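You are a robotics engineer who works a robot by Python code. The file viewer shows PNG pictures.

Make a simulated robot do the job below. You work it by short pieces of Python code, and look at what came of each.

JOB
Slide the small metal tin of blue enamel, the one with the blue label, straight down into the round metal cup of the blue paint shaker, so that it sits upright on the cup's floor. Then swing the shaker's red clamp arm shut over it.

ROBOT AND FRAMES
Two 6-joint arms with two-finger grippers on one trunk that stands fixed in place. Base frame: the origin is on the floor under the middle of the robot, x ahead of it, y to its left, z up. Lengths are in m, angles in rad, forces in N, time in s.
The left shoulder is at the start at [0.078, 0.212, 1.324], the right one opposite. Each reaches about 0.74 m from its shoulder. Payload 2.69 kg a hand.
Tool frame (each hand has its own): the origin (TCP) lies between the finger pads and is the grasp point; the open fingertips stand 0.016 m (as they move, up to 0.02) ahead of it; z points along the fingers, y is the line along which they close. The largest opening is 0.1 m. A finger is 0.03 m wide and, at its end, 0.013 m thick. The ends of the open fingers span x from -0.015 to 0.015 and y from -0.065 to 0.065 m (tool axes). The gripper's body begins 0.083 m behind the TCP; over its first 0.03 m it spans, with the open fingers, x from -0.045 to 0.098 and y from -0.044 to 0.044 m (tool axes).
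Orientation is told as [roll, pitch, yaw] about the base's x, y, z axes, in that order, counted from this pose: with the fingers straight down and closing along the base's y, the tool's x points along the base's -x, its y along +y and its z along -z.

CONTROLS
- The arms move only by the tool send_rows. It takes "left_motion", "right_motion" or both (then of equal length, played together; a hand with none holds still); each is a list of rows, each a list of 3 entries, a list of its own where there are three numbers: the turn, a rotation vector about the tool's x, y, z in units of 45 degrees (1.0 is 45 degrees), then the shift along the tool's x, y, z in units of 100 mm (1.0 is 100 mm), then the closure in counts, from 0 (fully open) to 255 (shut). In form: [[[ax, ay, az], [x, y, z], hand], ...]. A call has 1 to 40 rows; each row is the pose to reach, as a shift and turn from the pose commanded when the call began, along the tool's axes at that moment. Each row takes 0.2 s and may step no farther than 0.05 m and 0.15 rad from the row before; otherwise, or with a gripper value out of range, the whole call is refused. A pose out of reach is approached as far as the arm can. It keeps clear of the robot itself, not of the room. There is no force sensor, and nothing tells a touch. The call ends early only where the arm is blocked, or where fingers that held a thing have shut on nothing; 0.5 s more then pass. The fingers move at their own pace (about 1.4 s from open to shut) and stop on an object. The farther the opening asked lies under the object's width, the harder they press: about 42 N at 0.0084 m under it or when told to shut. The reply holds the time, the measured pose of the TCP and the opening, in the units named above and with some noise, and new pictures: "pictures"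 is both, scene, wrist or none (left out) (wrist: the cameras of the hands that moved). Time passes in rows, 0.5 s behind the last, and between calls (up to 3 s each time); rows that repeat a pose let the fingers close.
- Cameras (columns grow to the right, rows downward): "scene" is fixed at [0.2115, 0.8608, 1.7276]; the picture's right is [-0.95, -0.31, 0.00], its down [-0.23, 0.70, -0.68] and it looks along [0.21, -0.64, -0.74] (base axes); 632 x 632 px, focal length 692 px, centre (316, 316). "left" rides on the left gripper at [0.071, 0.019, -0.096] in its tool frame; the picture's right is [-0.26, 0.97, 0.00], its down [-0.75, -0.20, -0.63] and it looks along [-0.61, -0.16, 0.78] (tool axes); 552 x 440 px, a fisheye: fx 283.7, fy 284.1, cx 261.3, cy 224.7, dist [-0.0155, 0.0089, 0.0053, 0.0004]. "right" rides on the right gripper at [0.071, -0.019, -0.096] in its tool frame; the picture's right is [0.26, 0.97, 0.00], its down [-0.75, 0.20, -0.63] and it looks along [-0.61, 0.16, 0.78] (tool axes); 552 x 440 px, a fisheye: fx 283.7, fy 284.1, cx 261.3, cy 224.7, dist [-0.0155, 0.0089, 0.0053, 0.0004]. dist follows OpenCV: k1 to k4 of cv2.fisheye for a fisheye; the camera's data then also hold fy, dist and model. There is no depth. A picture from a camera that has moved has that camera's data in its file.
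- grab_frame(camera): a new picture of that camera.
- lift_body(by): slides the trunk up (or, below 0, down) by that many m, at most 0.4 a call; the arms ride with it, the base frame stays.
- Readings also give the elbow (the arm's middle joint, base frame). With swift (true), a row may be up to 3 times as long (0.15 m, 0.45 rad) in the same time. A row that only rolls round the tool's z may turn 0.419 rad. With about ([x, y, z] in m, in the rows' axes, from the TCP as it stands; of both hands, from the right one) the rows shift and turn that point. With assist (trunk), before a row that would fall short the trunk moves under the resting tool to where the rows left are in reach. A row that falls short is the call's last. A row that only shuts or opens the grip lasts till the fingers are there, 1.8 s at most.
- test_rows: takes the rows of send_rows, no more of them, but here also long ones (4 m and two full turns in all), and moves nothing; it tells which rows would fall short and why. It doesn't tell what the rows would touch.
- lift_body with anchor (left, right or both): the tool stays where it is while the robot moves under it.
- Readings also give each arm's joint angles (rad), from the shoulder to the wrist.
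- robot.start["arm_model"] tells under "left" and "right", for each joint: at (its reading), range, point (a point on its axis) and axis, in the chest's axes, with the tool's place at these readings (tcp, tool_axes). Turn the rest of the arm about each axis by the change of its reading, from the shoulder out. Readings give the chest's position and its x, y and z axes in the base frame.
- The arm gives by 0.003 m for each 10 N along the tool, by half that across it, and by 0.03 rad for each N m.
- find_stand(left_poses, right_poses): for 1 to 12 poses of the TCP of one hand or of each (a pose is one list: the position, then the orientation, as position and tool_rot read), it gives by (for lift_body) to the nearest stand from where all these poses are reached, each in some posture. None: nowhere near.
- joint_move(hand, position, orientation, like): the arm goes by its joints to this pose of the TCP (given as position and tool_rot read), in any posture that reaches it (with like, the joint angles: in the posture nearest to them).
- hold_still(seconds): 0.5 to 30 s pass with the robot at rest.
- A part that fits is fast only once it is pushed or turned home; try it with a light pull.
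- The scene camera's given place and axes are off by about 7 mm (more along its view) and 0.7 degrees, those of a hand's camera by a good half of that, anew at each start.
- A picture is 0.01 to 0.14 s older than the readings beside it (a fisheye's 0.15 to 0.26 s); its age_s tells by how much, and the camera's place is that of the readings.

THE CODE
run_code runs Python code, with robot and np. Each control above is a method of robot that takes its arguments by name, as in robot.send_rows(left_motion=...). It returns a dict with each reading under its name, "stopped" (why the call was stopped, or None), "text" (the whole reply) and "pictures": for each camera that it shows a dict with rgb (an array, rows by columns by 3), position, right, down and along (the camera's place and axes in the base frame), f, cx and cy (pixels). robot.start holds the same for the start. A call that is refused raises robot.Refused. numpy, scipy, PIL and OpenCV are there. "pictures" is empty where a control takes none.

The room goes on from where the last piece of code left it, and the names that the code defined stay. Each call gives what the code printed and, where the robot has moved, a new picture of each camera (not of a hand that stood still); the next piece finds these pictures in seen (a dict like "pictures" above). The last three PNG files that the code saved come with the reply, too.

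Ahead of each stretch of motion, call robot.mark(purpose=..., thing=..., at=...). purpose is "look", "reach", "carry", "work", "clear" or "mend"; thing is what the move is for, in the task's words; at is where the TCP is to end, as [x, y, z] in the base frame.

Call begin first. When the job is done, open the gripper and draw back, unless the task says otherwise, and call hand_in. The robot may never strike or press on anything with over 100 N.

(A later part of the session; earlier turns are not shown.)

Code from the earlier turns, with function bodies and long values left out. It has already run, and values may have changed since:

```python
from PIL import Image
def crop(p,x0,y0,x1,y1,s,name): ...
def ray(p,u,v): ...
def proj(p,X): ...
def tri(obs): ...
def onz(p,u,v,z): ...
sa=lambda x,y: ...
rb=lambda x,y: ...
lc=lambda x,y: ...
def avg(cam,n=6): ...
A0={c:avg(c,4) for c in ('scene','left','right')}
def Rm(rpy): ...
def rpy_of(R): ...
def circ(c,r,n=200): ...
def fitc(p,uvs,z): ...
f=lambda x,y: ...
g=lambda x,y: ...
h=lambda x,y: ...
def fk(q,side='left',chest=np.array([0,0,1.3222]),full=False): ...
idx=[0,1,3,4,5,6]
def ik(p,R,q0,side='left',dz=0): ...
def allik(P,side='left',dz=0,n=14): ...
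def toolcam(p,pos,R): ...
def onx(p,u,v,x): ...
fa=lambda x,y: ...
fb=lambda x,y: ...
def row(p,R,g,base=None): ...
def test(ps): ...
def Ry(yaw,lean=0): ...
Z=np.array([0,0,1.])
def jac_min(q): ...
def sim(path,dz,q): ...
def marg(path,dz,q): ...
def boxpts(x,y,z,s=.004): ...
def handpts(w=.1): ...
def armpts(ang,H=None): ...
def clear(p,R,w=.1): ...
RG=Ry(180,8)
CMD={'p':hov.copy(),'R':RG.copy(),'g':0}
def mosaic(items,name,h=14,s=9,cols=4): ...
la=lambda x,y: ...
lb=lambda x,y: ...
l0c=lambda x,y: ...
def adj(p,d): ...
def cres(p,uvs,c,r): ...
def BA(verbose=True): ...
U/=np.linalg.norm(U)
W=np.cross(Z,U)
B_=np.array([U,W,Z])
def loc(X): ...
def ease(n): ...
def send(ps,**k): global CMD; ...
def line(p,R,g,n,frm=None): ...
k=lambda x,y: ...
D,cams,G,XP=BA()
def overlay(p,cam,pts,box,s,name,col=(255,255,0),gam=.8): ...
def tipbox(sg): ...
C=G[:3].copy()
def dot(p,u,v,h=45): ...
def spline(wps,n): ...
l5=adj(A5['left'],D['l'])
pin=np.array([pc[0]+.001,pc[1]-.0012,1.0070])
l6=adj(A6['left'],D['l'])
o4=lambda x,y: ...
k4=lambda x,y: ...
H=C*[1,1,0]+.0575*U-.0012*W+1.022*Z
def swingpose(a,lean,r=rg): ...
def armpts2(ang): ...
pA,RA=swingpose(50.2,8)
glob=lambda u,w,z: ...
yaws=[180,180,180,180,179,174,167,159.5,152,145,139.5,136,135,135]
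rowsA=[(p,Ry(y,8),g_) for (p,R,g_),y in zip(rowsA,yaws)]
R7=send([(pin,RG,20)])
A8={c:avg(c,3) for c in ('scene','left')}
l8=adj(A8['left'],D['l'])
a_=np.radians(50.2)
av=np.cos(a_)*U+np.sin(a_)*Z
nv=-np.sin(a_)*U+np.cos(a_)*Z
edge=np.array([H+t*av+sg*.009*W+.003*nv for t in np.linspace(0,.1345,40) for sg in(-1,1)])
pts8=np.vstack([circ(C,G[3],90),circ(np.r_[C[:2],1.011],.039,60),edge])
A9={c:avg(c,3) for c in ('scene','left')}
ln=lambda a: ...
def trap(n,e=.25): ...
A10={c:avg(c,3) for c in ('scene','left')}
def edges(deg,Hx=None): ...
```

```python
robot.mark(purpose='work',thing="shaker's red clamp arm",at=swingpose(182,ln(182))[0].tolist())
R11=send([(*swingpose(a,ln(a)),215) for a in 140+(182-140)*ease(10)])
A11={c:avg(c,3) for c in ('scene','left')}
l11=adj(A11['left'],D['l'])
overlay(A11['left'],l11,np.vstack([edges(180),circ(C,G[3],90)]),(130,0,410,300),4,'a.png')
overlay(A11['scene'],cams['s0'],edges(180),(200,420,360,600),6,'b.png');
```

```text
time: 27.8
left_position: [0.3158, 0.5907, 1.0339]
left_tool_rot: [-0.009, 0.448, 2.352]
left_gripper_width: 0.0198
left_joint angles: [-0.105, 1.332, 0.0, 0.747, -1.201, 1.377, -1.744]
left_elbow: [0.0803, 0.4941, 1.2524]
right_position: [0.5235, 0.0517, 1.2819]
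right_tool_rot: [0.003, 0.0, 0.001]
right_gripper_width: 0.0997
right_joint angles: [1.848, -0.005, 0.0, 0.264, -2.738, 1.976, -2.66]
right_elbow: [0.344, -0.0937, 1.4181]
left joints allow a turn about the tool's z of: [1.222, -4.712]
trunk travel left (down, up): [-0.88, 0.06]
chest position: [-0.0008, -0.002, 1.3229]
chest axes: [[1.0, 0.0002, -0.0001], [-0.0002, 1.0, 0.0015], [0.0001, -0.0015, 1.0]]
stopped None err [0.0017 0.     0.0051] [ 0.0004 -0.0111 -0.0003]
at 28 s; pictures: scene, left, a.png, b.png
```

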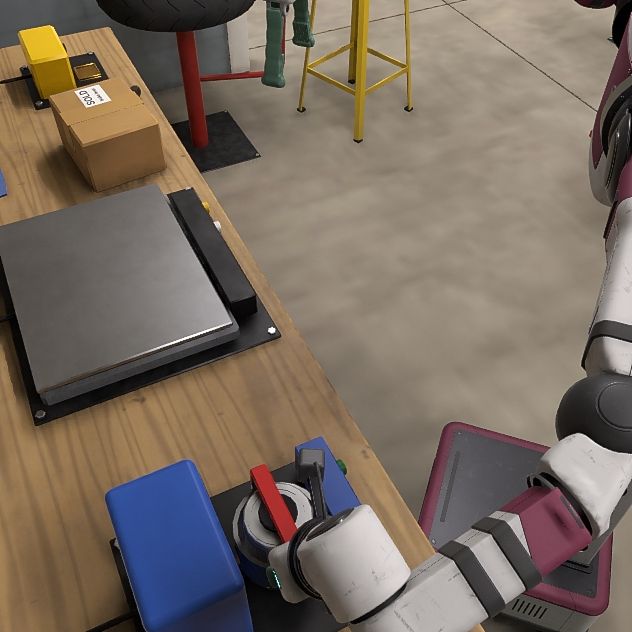

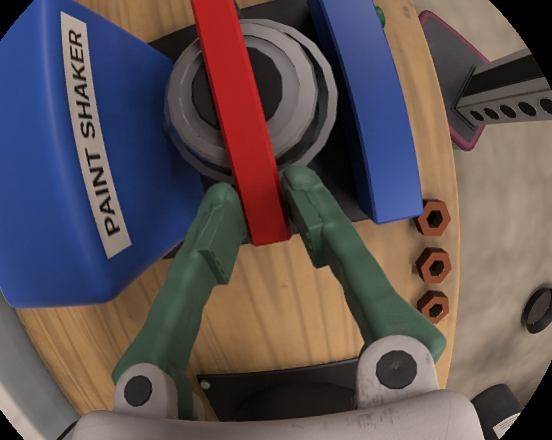

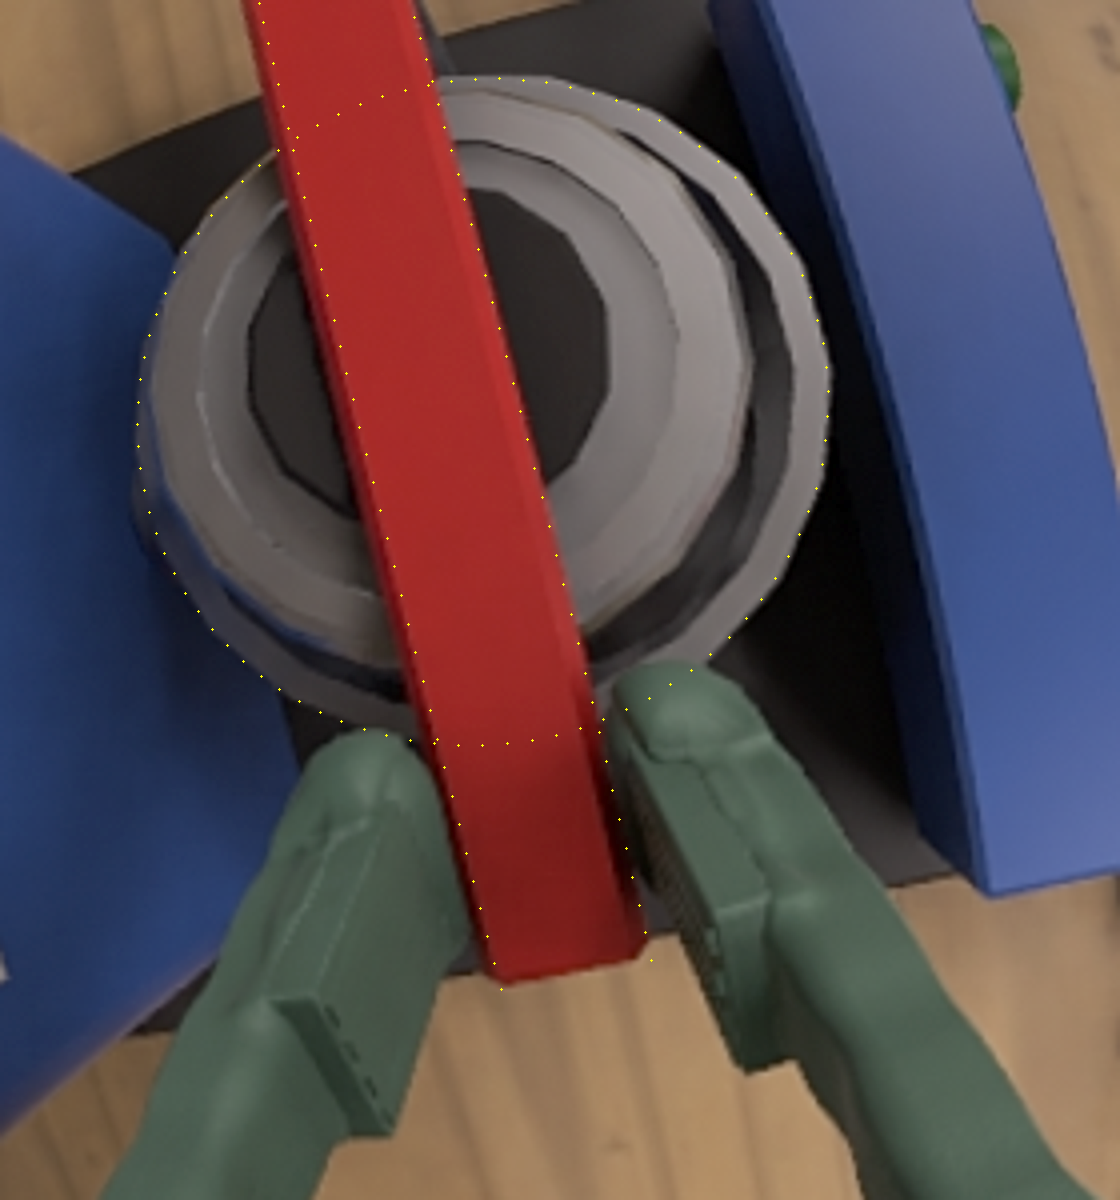

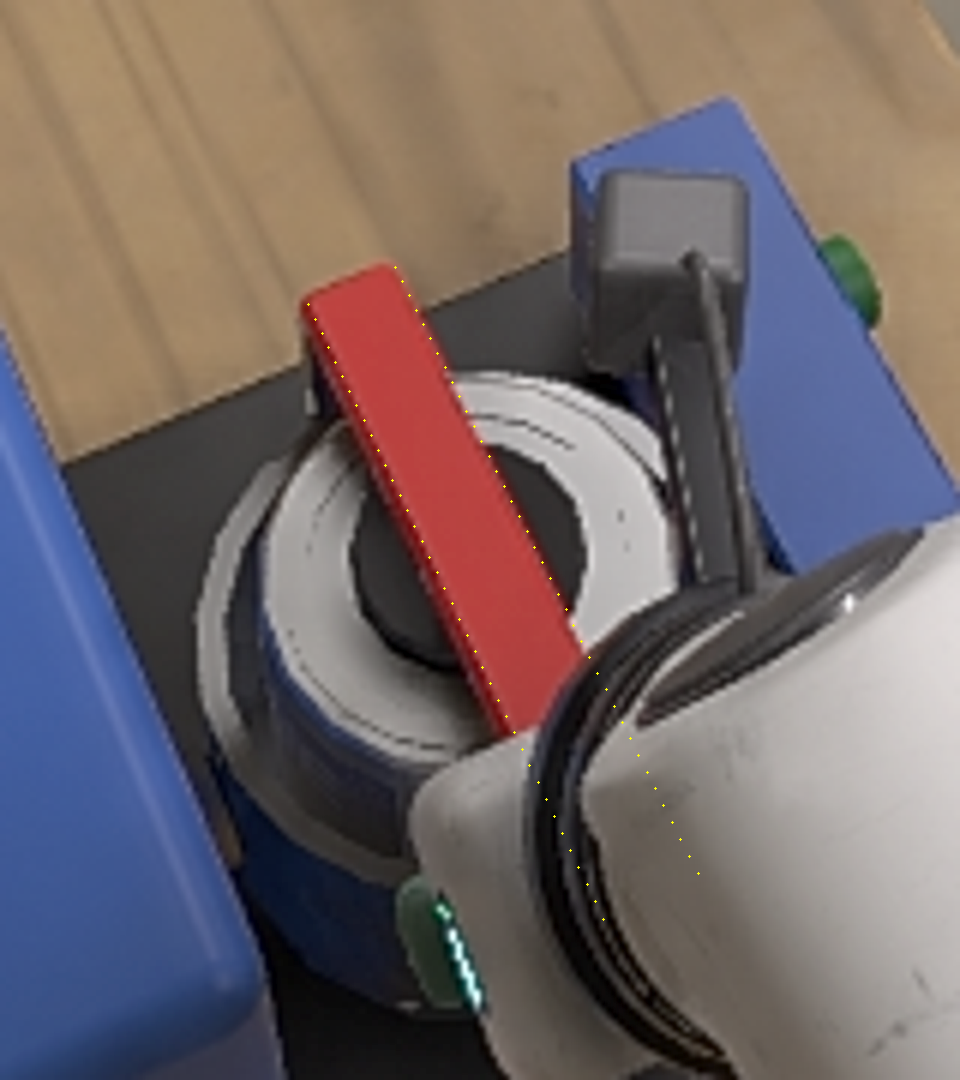

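```python
pe=CMD['p']-[0,0,.004]; Re=CMD['R'].copy()
robot.mark(purpose='work',thing="shaker's red clamp arm",at=pe.tolist())
R12=send(line(pe,Re,215,2))
print(np.array(R12['left_position'])-R11['left_position'])
A12={c:avg(c,3) for c in ('scene','left')}
i1=overlay(A11['scene'],cams['s0'],edges(180),(230,455,320,565),6,None); i2=overlay(A12['scene'],cams['s0'],edges(180),(230,455,320,565),6,None)
Image.fromarray(np.hstack([i1,i2])).save('a.png')
```

```text
time: 28.6
left_position: [0.3132, 0.592, 1.0319]
left_tool_rot: [-0.008, 0.449, 2.356]
left_gripper_width: 0.0198
left_joint angles: [-0.094, 1.325, 0.0, 0.733, -1.211, 1.381, -1.751]
left_elbow: [0.0802, 0.4897, 1.2482]
right_position: [0.5228, 0.0523, 1.2825]
right_tool_rot: [0.003, -0.001, 0.001]
right_gripper_width: 0.0997
right_joint angles: [1.847, -0.003, 0.0, 0.267, -2.738, 1.977, -2.66]
right_elbow: [0.3456, -0.0942, 1.4167]
left joints allow a turn about the tool's z of: [1.222, -4.712]
trunk travel left (down, up): [-0.88, 0.06]
chest position: [-0.0014, -0.0017, 1.324]
chest axes: [[1.0, 0.0006, 0.0008], [-0.0006, 1.0, 0.0015], [-0.0008, -0.0015, 1.0]]
stopped None err [-0.0009  0.0013  0.0071] [-0.0009 -0.0112  0.0032]
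[-0.0026  0.0013 -0.002 ]
at 29 s; pictures: scene, a.png
```

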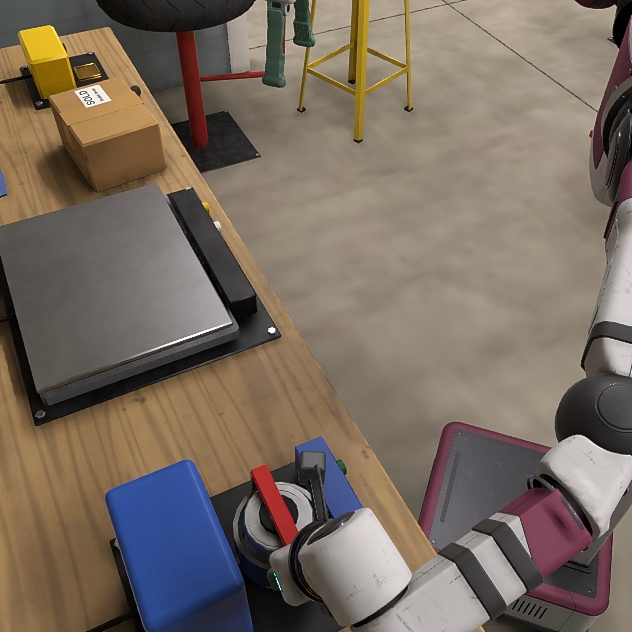

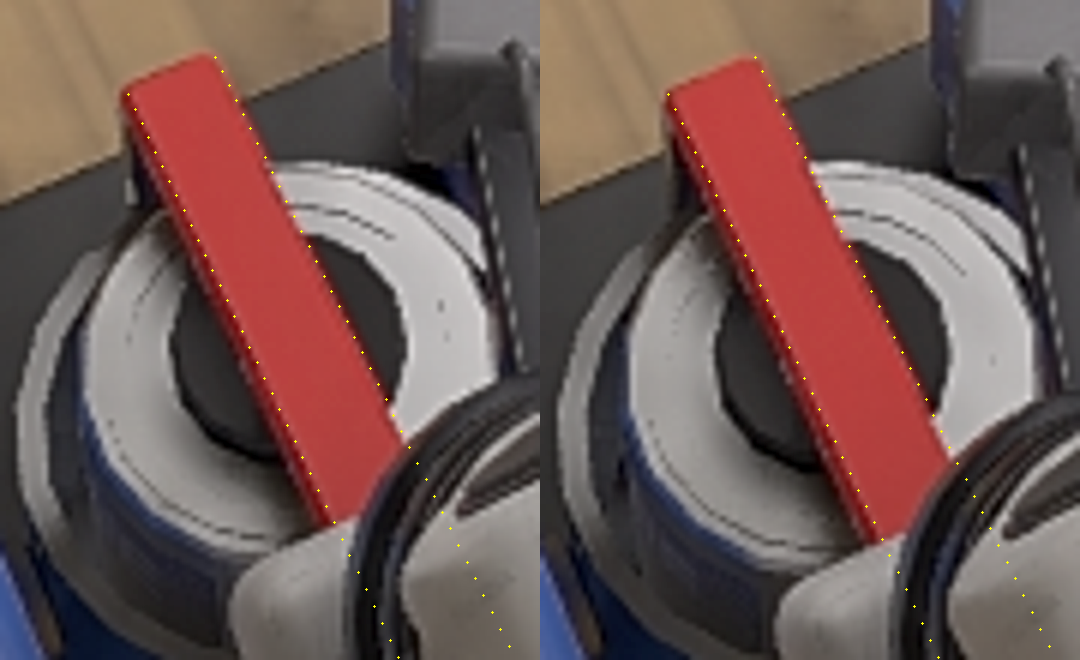

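```python
pr=pe+[0,0,.005]
for tgt,le in [(glob(-.07,-.03,1.17),25),(glob(-.04,-.06,1.16),10),(glob(-.11,0,1.15),25),(glob(-.05,-.04,1.16),12)]:
    q=np.array(R12['left_joint angles']); o=[]
    for p,R,_ in line(tgt,Ry(135,le),0,8,frm=(pr,Re,0)):
        q,e=ik(p,R,q); o.append((round(e,4),round(jac_min(q)[0],3),round(clear(p,R,.05)[1],3)))
    print(tgt,le,q[idx],np.array(o).T)
```

```text
[0.2899 0.5742 1.17  ] 25 [-0.6436  1.8179  0.918  -0.5116  1.3974 -1.7757] [[0.     0.     0.     0.     0.0026 0.0116 0.0172 0.0191]
 [0.04   0.039  0.035  0.025  0.     0.     0.     0.    ]
 [0.025  0.029  0.035  0.042  0.058  0.077  0.091  0.097 ]]
[0.2899 0.5317 1.16  ] 10 [-0.4089  1.8549  1.1901 -0.9764  1.3866 -1.3318] [[0.     0.     0.     0.     0.0137 0.0238 0.0297 0.0316]
 [0.041  0.041  0.034  0.006  0.     0.     0.     0.    ]
 [0.026  0.033  0.044  0.056  0.073  0.092  0.106  0.112 ]]
[0.2828 0.6237 1.15  ] 25 [-0.2997  1.6276  0.6802 -0.8772  1.5419 -1.8072] [[0.    0.    0.    0.    0.    0.    0.    0.   ]
 [0.04  0.038 0.035 0.031 0.026 0.022 0.019 0.018]
 [0.024 0.024 0.025 0.027 0.038 0.055 0.068 0.074]]
[0.297 0.553 1.16 ] 12 [-0.458   1.8492  1.1003 -0.8922  1.3633 -1.448 ] [[0.     0.     0.     0.     0.006  0.0149 0.0202 0.022 ]
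 [0.041  0.041  0.036  0.022  0.     0.     0.     0.    ]
 [0.025  0.03   0.038  0.046  0.061  0.078  0.092  0.097 ]]
at 29 s; pictures: none, as the robot has not moved
```

```python
for tgt,le in [(glob(-.06,0,1.16),0),(glob(-.06,0,1.16),8),(glob(-.06,.01,1.16),8),(glob(-.08,.0,1.15),5)]:
    q=np.array(R12['left_joint angles']); o=[]
    for p,R,_ in line(tgt,Ry(135,le),0,8,frm=(pr,Re,0)):
        q,e=ik(p,R,q); o.append((round(e,4),round(jac_min(q)[0],3),round(clear(p,R,.05)[1],3),round(clear(p,R,.1)[1],3)))
    print(tgt,le,q[idx],np.array(o).T)
r=test(line(glob(-.06,.01,1.16),Ry(135,8),130,8,frm=(pr,Re,0)))
```

```text
[0.3182 0.5883 1.16  ] 0 [ 0.026   1.6576  1.0481 -1.5078  1.6358 -1.2994] [[0.    0.    0.    0.    0.    0.    0.    0.   ]
 [0.041 0.041 0.039 0.035 0.031 0.029 0.028 0.028]
 [0.024 0.024 0.025 0.027 0.04  0.059 0.073 0.078]
 [0.    0.001 0.001 0.006 0.031 0.053 0.068 0.074]]
[0.3182 0.5883 1.16  ] 8 [-0.141   1.7088  0.9992 -1.2422  1.509  -1.3998] [[0.    0.    0.    0.    0.    0.    0.    0.   ]
 [0.041 0.04  0.038 0.034 0.028 0.023 0.02  0.02 ]
 [0.024 0.024 0.025 0.027 0.04  0.057 0.071 0.076]
 [0.001 0.    0.001 0.006 0.03  0.051 0.066 0.072]]
[0.3253 0.5954 1.16  ] 8 [ 0.0272  1.6321  0.9244 -1.3992  1.6077 -1.417 ] [[0.    0.    0.    0.    0.    0.    0.    0.   ]
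 [0.041 0.04  0.038 0.035 0.032 0.029 0.028 0.028]
 [0.023 0.023 0.022 0.022 0.035 0.054 0.068 0.074]
 [0.001 0.001 0.    0.006 0.03  0.051 0.066 0.072]]
[0.3041 0.6025 1.15  ] 5 [-0.1869  1.7124  0.9798 -1.2635  1.4913 -1.4328] [[0.    0.    0.    0.    0.    0.    0.    0.   ]
 [0.041 0.04  0.038 0.034 0.029 0.024 0.021 0.019]
 [0.024 0.024 0.025 0.026 0.035 0.051 0.064 0.069]
 [0.    0.    0.    0.002 0.024 0.044 0.058 0.064]]
every row is in reach
at 29 s; pictures: scene
```

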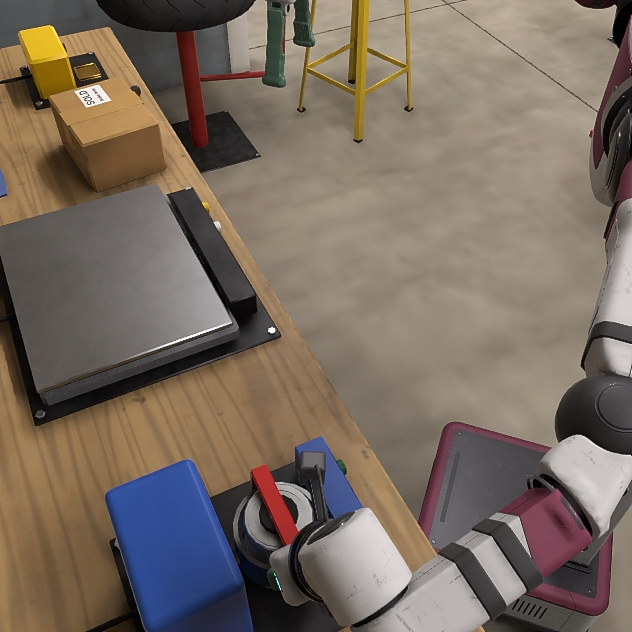

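```python
tgt=glob(-.055,.005,1.17)
robot.mark(purpose='clear',thing="shaker's red clamp arm",at=tgt.tolist())
up=line(tgt,Ry(135,3),0,9,frm=(pr,Re,0))
up=[(p,R,130 if p[2]<1.095 else 0) for p,R,_ in up]
R13=send([(pr,Re,215),(pr,Re,130)]+up)
A13={c:avg(c,3) for c in ('scene','left','right')}
l13=adj(A13['left'],D['l']); r13=adj(A13['right'],D['r'])
ptsF=np.vstack([edges(180),circ(C,G[3],90),circ(np.r_[C[:2],1.010],.039,60)])
overlay(A13['left'],l13,ptsF,(150,0,370,200),5,'a.png')
overlay(A13['scene'],cams['s0'],ptsF,(200,420,360,600),6,'b.png')
crop(A13['right'],440,30,552,190,7,'c.png')
```

```text
time: 31.8
left_position: [0.3242, 0.5889, 1.1706]
left_tool_rot: [0.004, 0.056, 2.355]
left_gripper_width: 0.0999
left_joint angles: [0.058, 1.656, 0.0, 0.997, -1.473, 1.653, -1.339]
left_elbow: [0.1027, 0.4987, 1.3524]
right_position: [0.5249, 0.0531, 1.2824]
right_tool_rot: [0.001, 0.0, 0.001]
right_gripper_width: 0.0997
right_joint angles: [1.848, -0.005, 0.0, 0.262, -2.738, 1.976, -2.66]
right_elbow: [0.3482, -0.0945, 1.4182]
left joints allow a turn about the tool's z of: [1.571, -4.189]
trunk travel left (down, up): [-0.88, 0.06]
chest position: [0.0008, 0.0001, 1.3234]
chest axes: [[1.0, 0.0, -0.0003], [0.0, 1.0, -0.0004], [0.0003, 0.0004, 1.0]]
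stopped None err [-0.0011  0.0006  0.0006] [-0.0054  0.0003 -0.0014]
at 32 s; pictures: scene, left, a.png, b.png, c.png
```

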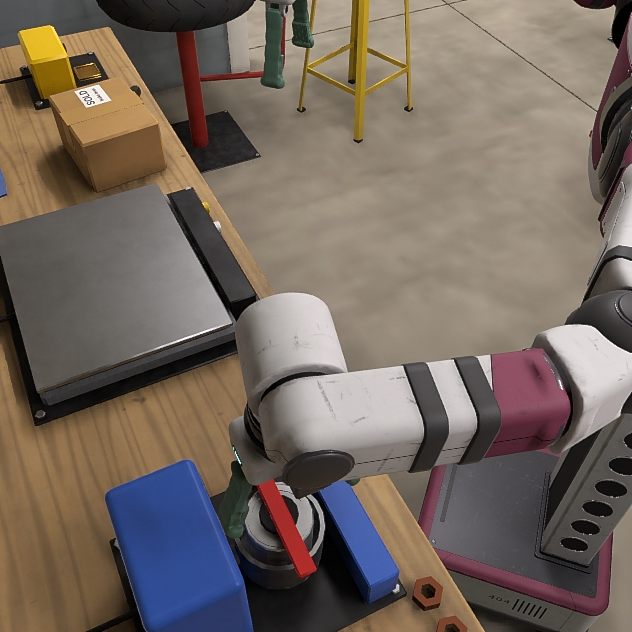

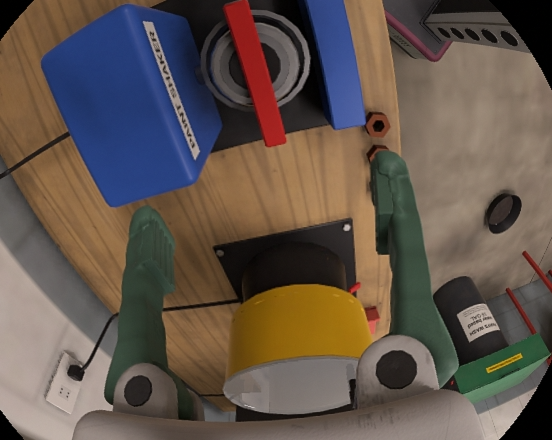

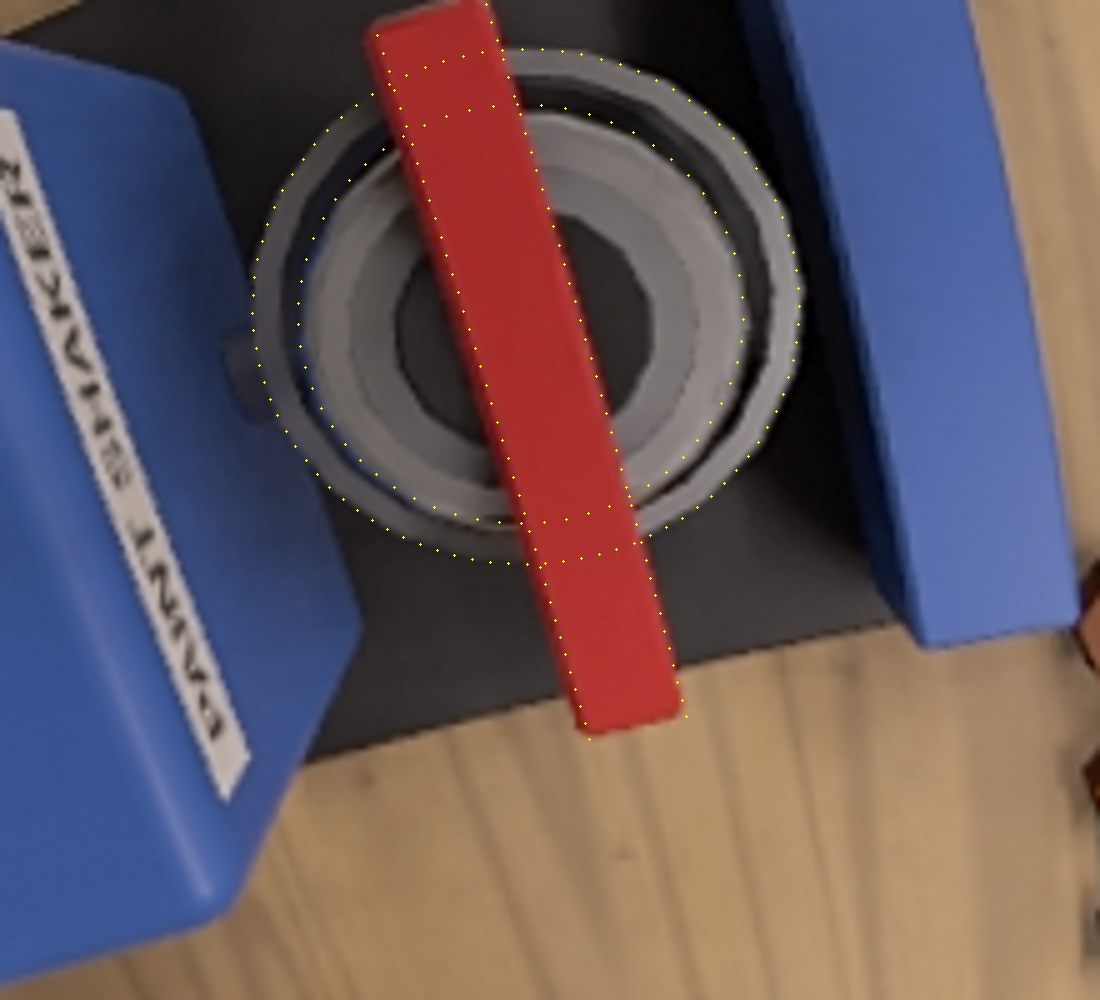

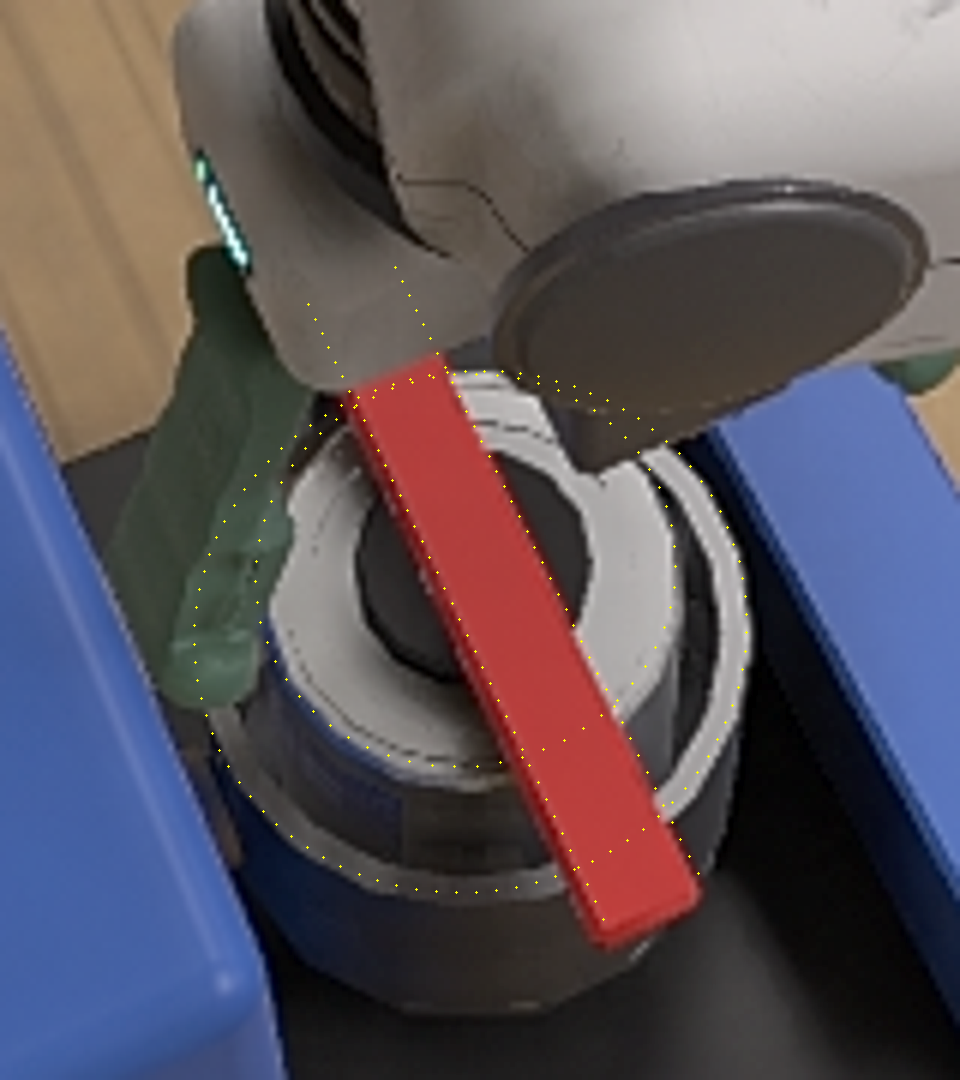

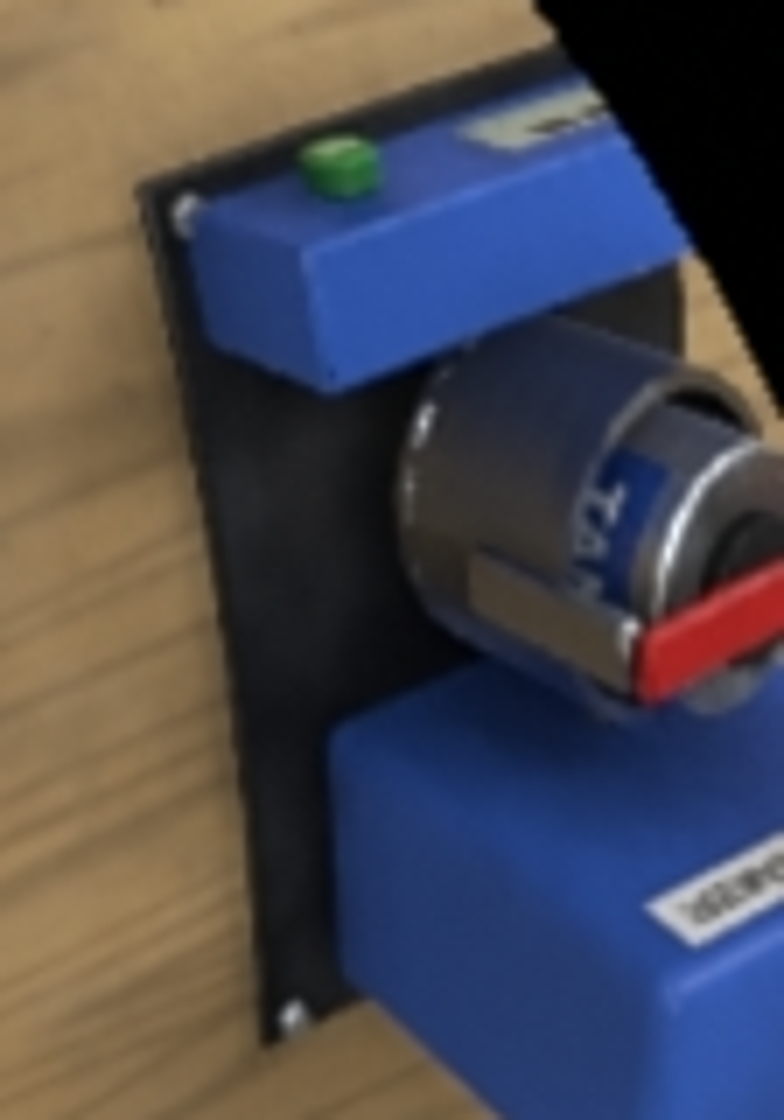

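```python
sb=lambda x,y:(200+x/6-.5,420+y/6-.5)
l5c=lambda x,y:(150+x/5-.5,y/5-.5)
X,e=tri([(cams['s0'],sb(654,913)),(l13,l5c(632,722))]); print('tip top',loc(X),e)
print('hinge end top (on z 1.026)',loc(onz(l13,*l5c(425,14),1.026)))
# lid shift: before the swing against now
def sub(A): return overlay(A['scene'],cams['s0'],np.vstack([circ(C,G[3],60),circ(np.r_[C[:2],1.010],.039,40)]),(228,475,332,595),5,None)
Image.fromarray(np.vstack([np.hstack([sub(A8),sub(A11)]),np.hstack([sub(A12),sub(A13)])])).save('a.png')
post=np.array([glob(.0595,w_,z) for w_ in(-.009,.007) for z in np.linspace(.955,1.015,12)]+list(circ(np.r_[C[:2],.922],.052,50))+list(circ(C,G[3],50)))
Image.fromarray(np.hstack([overlay(A0['right'],cams['r0'],post,(490,70,552,140),9,None),overlay(A13['right'],r13,post,(490,70,552,140),9,None)])).save('b.png')
X,e=tri([(l5,o4(315,185)),(l6,o4(180,262)),(l13,l5c(245,372))]); print('shaft',loc(X),e)
```

```text
tip top [-0.0778 -0.0008  1.0196] [[-0.6, 0.1], [0.6, 0.0]]
hinge end top (on z 1.026) [ 0.0555 -0.0006  1.026 ]
shaft [0.0039 0.0589 0.9669] [[-0.8, -1.6], [-0.8, 1.7], [1.1, -0.5]]
at 32 s; pictures: a.png, b.png
```

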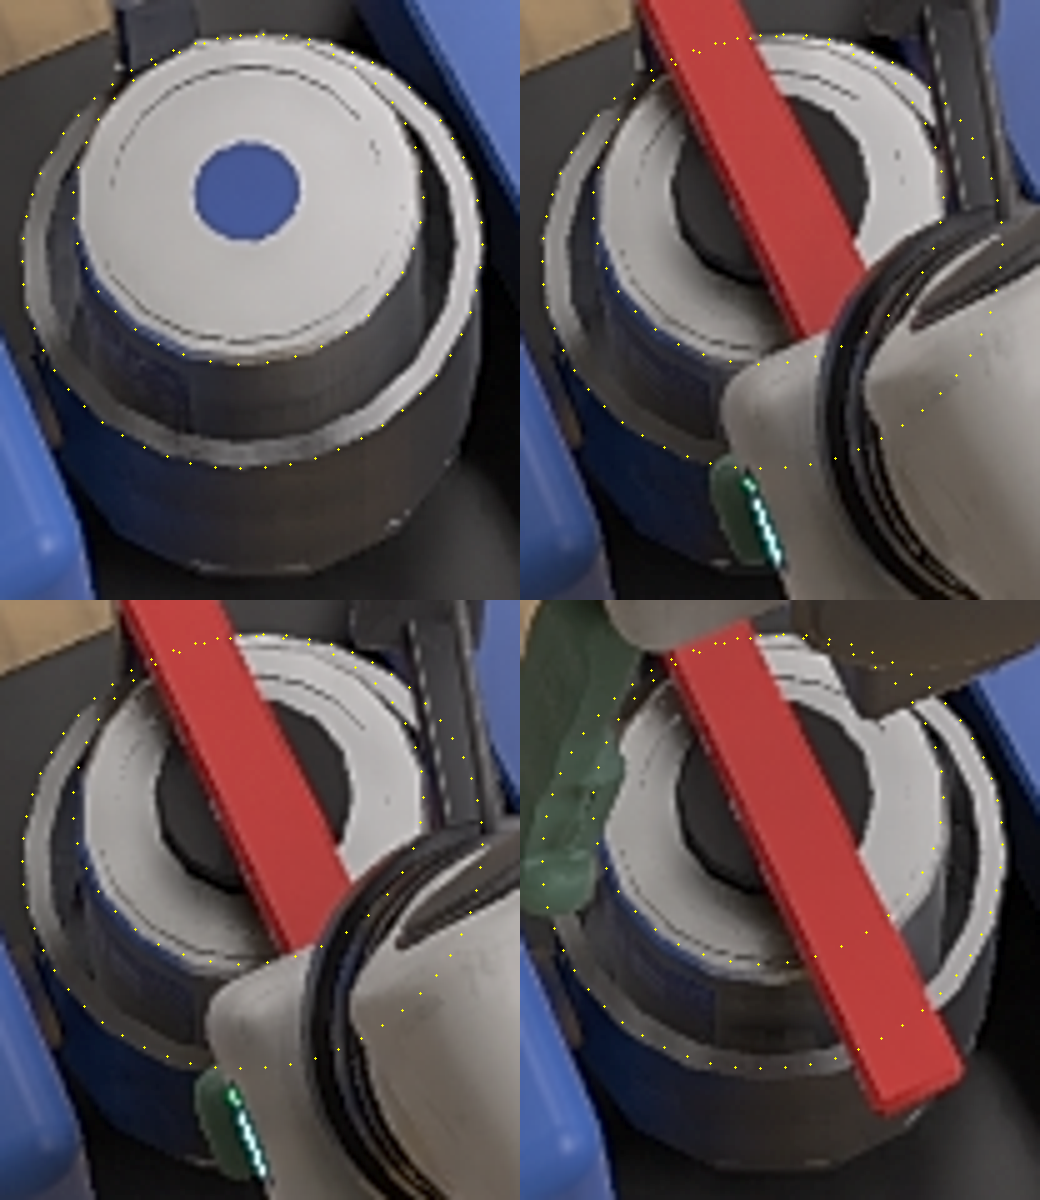

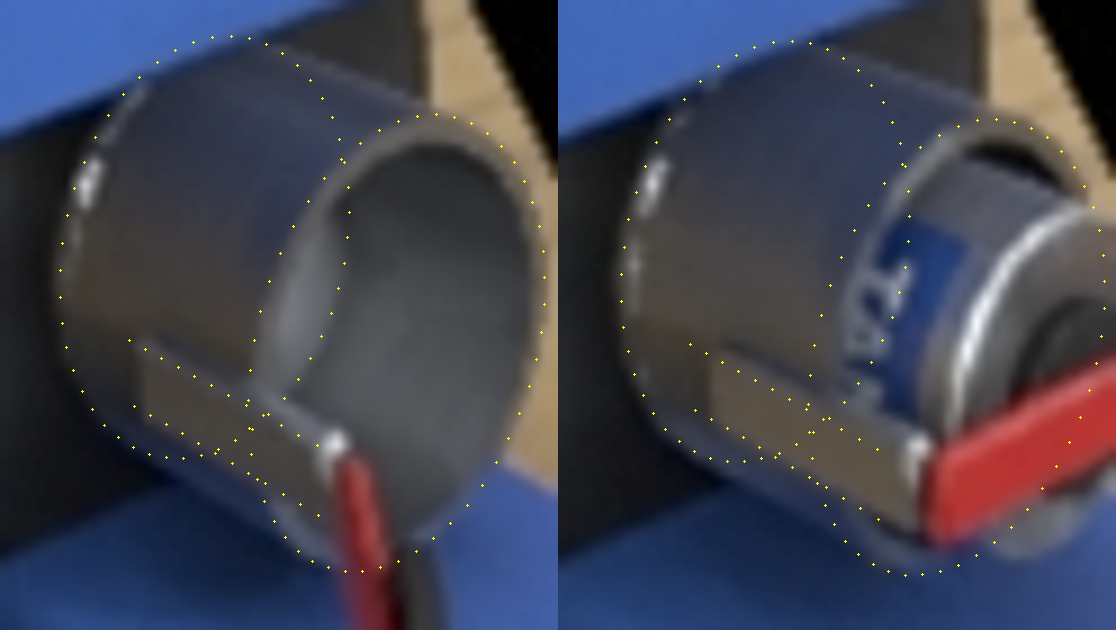

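```python
r=robot.hold_still(seconds=2); print(r['time'])
A14={c:avg(c,3) for c in ('scene','left')}
Image.fromarray(np.hstack([sub(A13),sub(A14)])).save('a.png')
def redtip(A):
    im=A['scene']['rgb'][540:590,280:330].astype(float); m=np.clip((im[...,0]-im[...,1])/110,0,1); m[m<.25]=0; return m.sum()
print(redtip(A13),redtip(A14))
```

```text
33.8
732.6363636363636 732.3636363636363
at 34 s; pictures: scene, a.png
```

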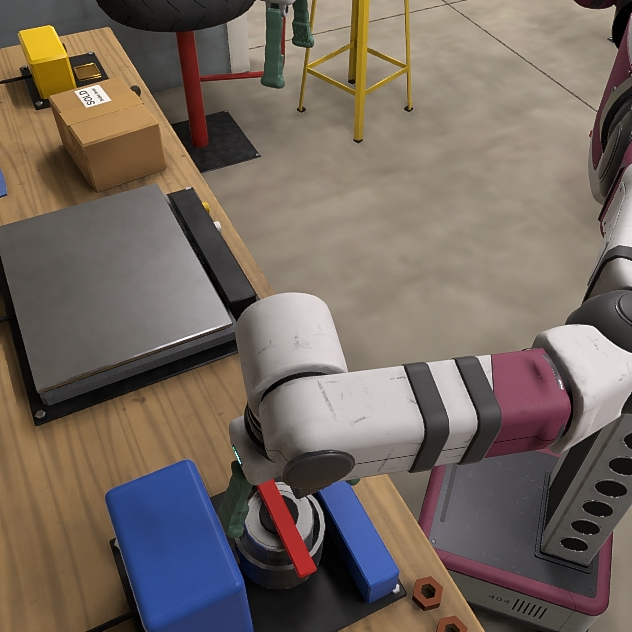

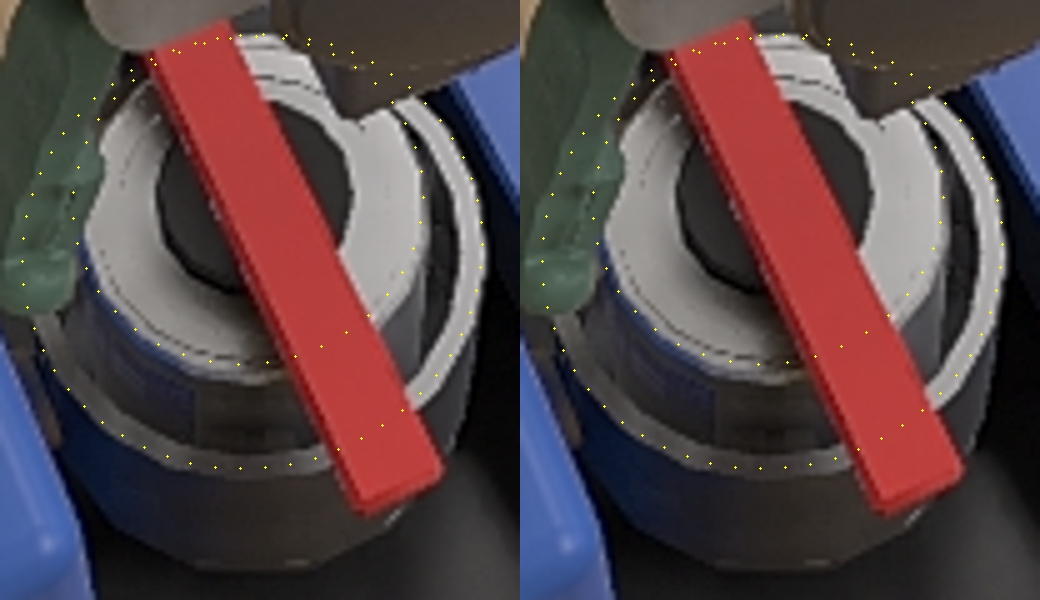

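```python
from scipy.ndimage import map_coordinates, gaussian_filter
def gray(A): 
    g_=A['scene']['rgb'].astype(float).mean(2); g_=np.log(g_+15); return gaussian_filter(g_,.6)-gaussian_filter(g_,2.5)
g8,g14=gray(A8),gray(A14)
def arc(r,z,a0,a1,n=40):
    t=np.radians(np.linspace(a0,a1,n)); return np.c_[C[0]+r*np.cos(t),C[1]+r*np.sin(t),np.full(n,z)]
Xs=np.vstack([arc(r_,1.011,55,110) for r_ in np.arange(.028,.041,.001)]+[arc(r_,.9864,65,115) for r_ in np.arange(.045,.055,.001)]+[arc(.052,z,70,125) for z in np.arange(.914,.930,.002)])
L=np.array([loc(x) for x in Xs]); samp=lambda g_,X:map_coordinates(g_,proj(cams['s0'],X)[:,::-1].T,order=1)
ref=samp(g8,Xs); best=[]
for th in np.arange(0,7,.1):
    for zs in np.arange(.935,.985,.001):
        c_,s_=np.cos(np.radians(th)),np.sin(np.radians(th))
        M=np.c_[c_*L[:,0]-s_*(L[:,2]-zs),L[:,1],zs+s_*L[:,0]+c_*(L[:,2]-zs)]
        best.append((np.corrcoef(ref,samp(g14,C*[1,1,0]+M@B_))[0,1],th,zs))
print(np.array(sorted(best)[-5:]))
```

```text
[[0.8731 4.1    0.957 ]
 [0.8735 4.1    0.959 ]
 [0.874  4.     0.958 ]
 [0.874  4.     0.957 ]
 [0.874  4.1    0.958 ]]
at 34 s; pictures: none, as the robot has not moved
```

Request:
hand_in()

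```text
Handed in.
```

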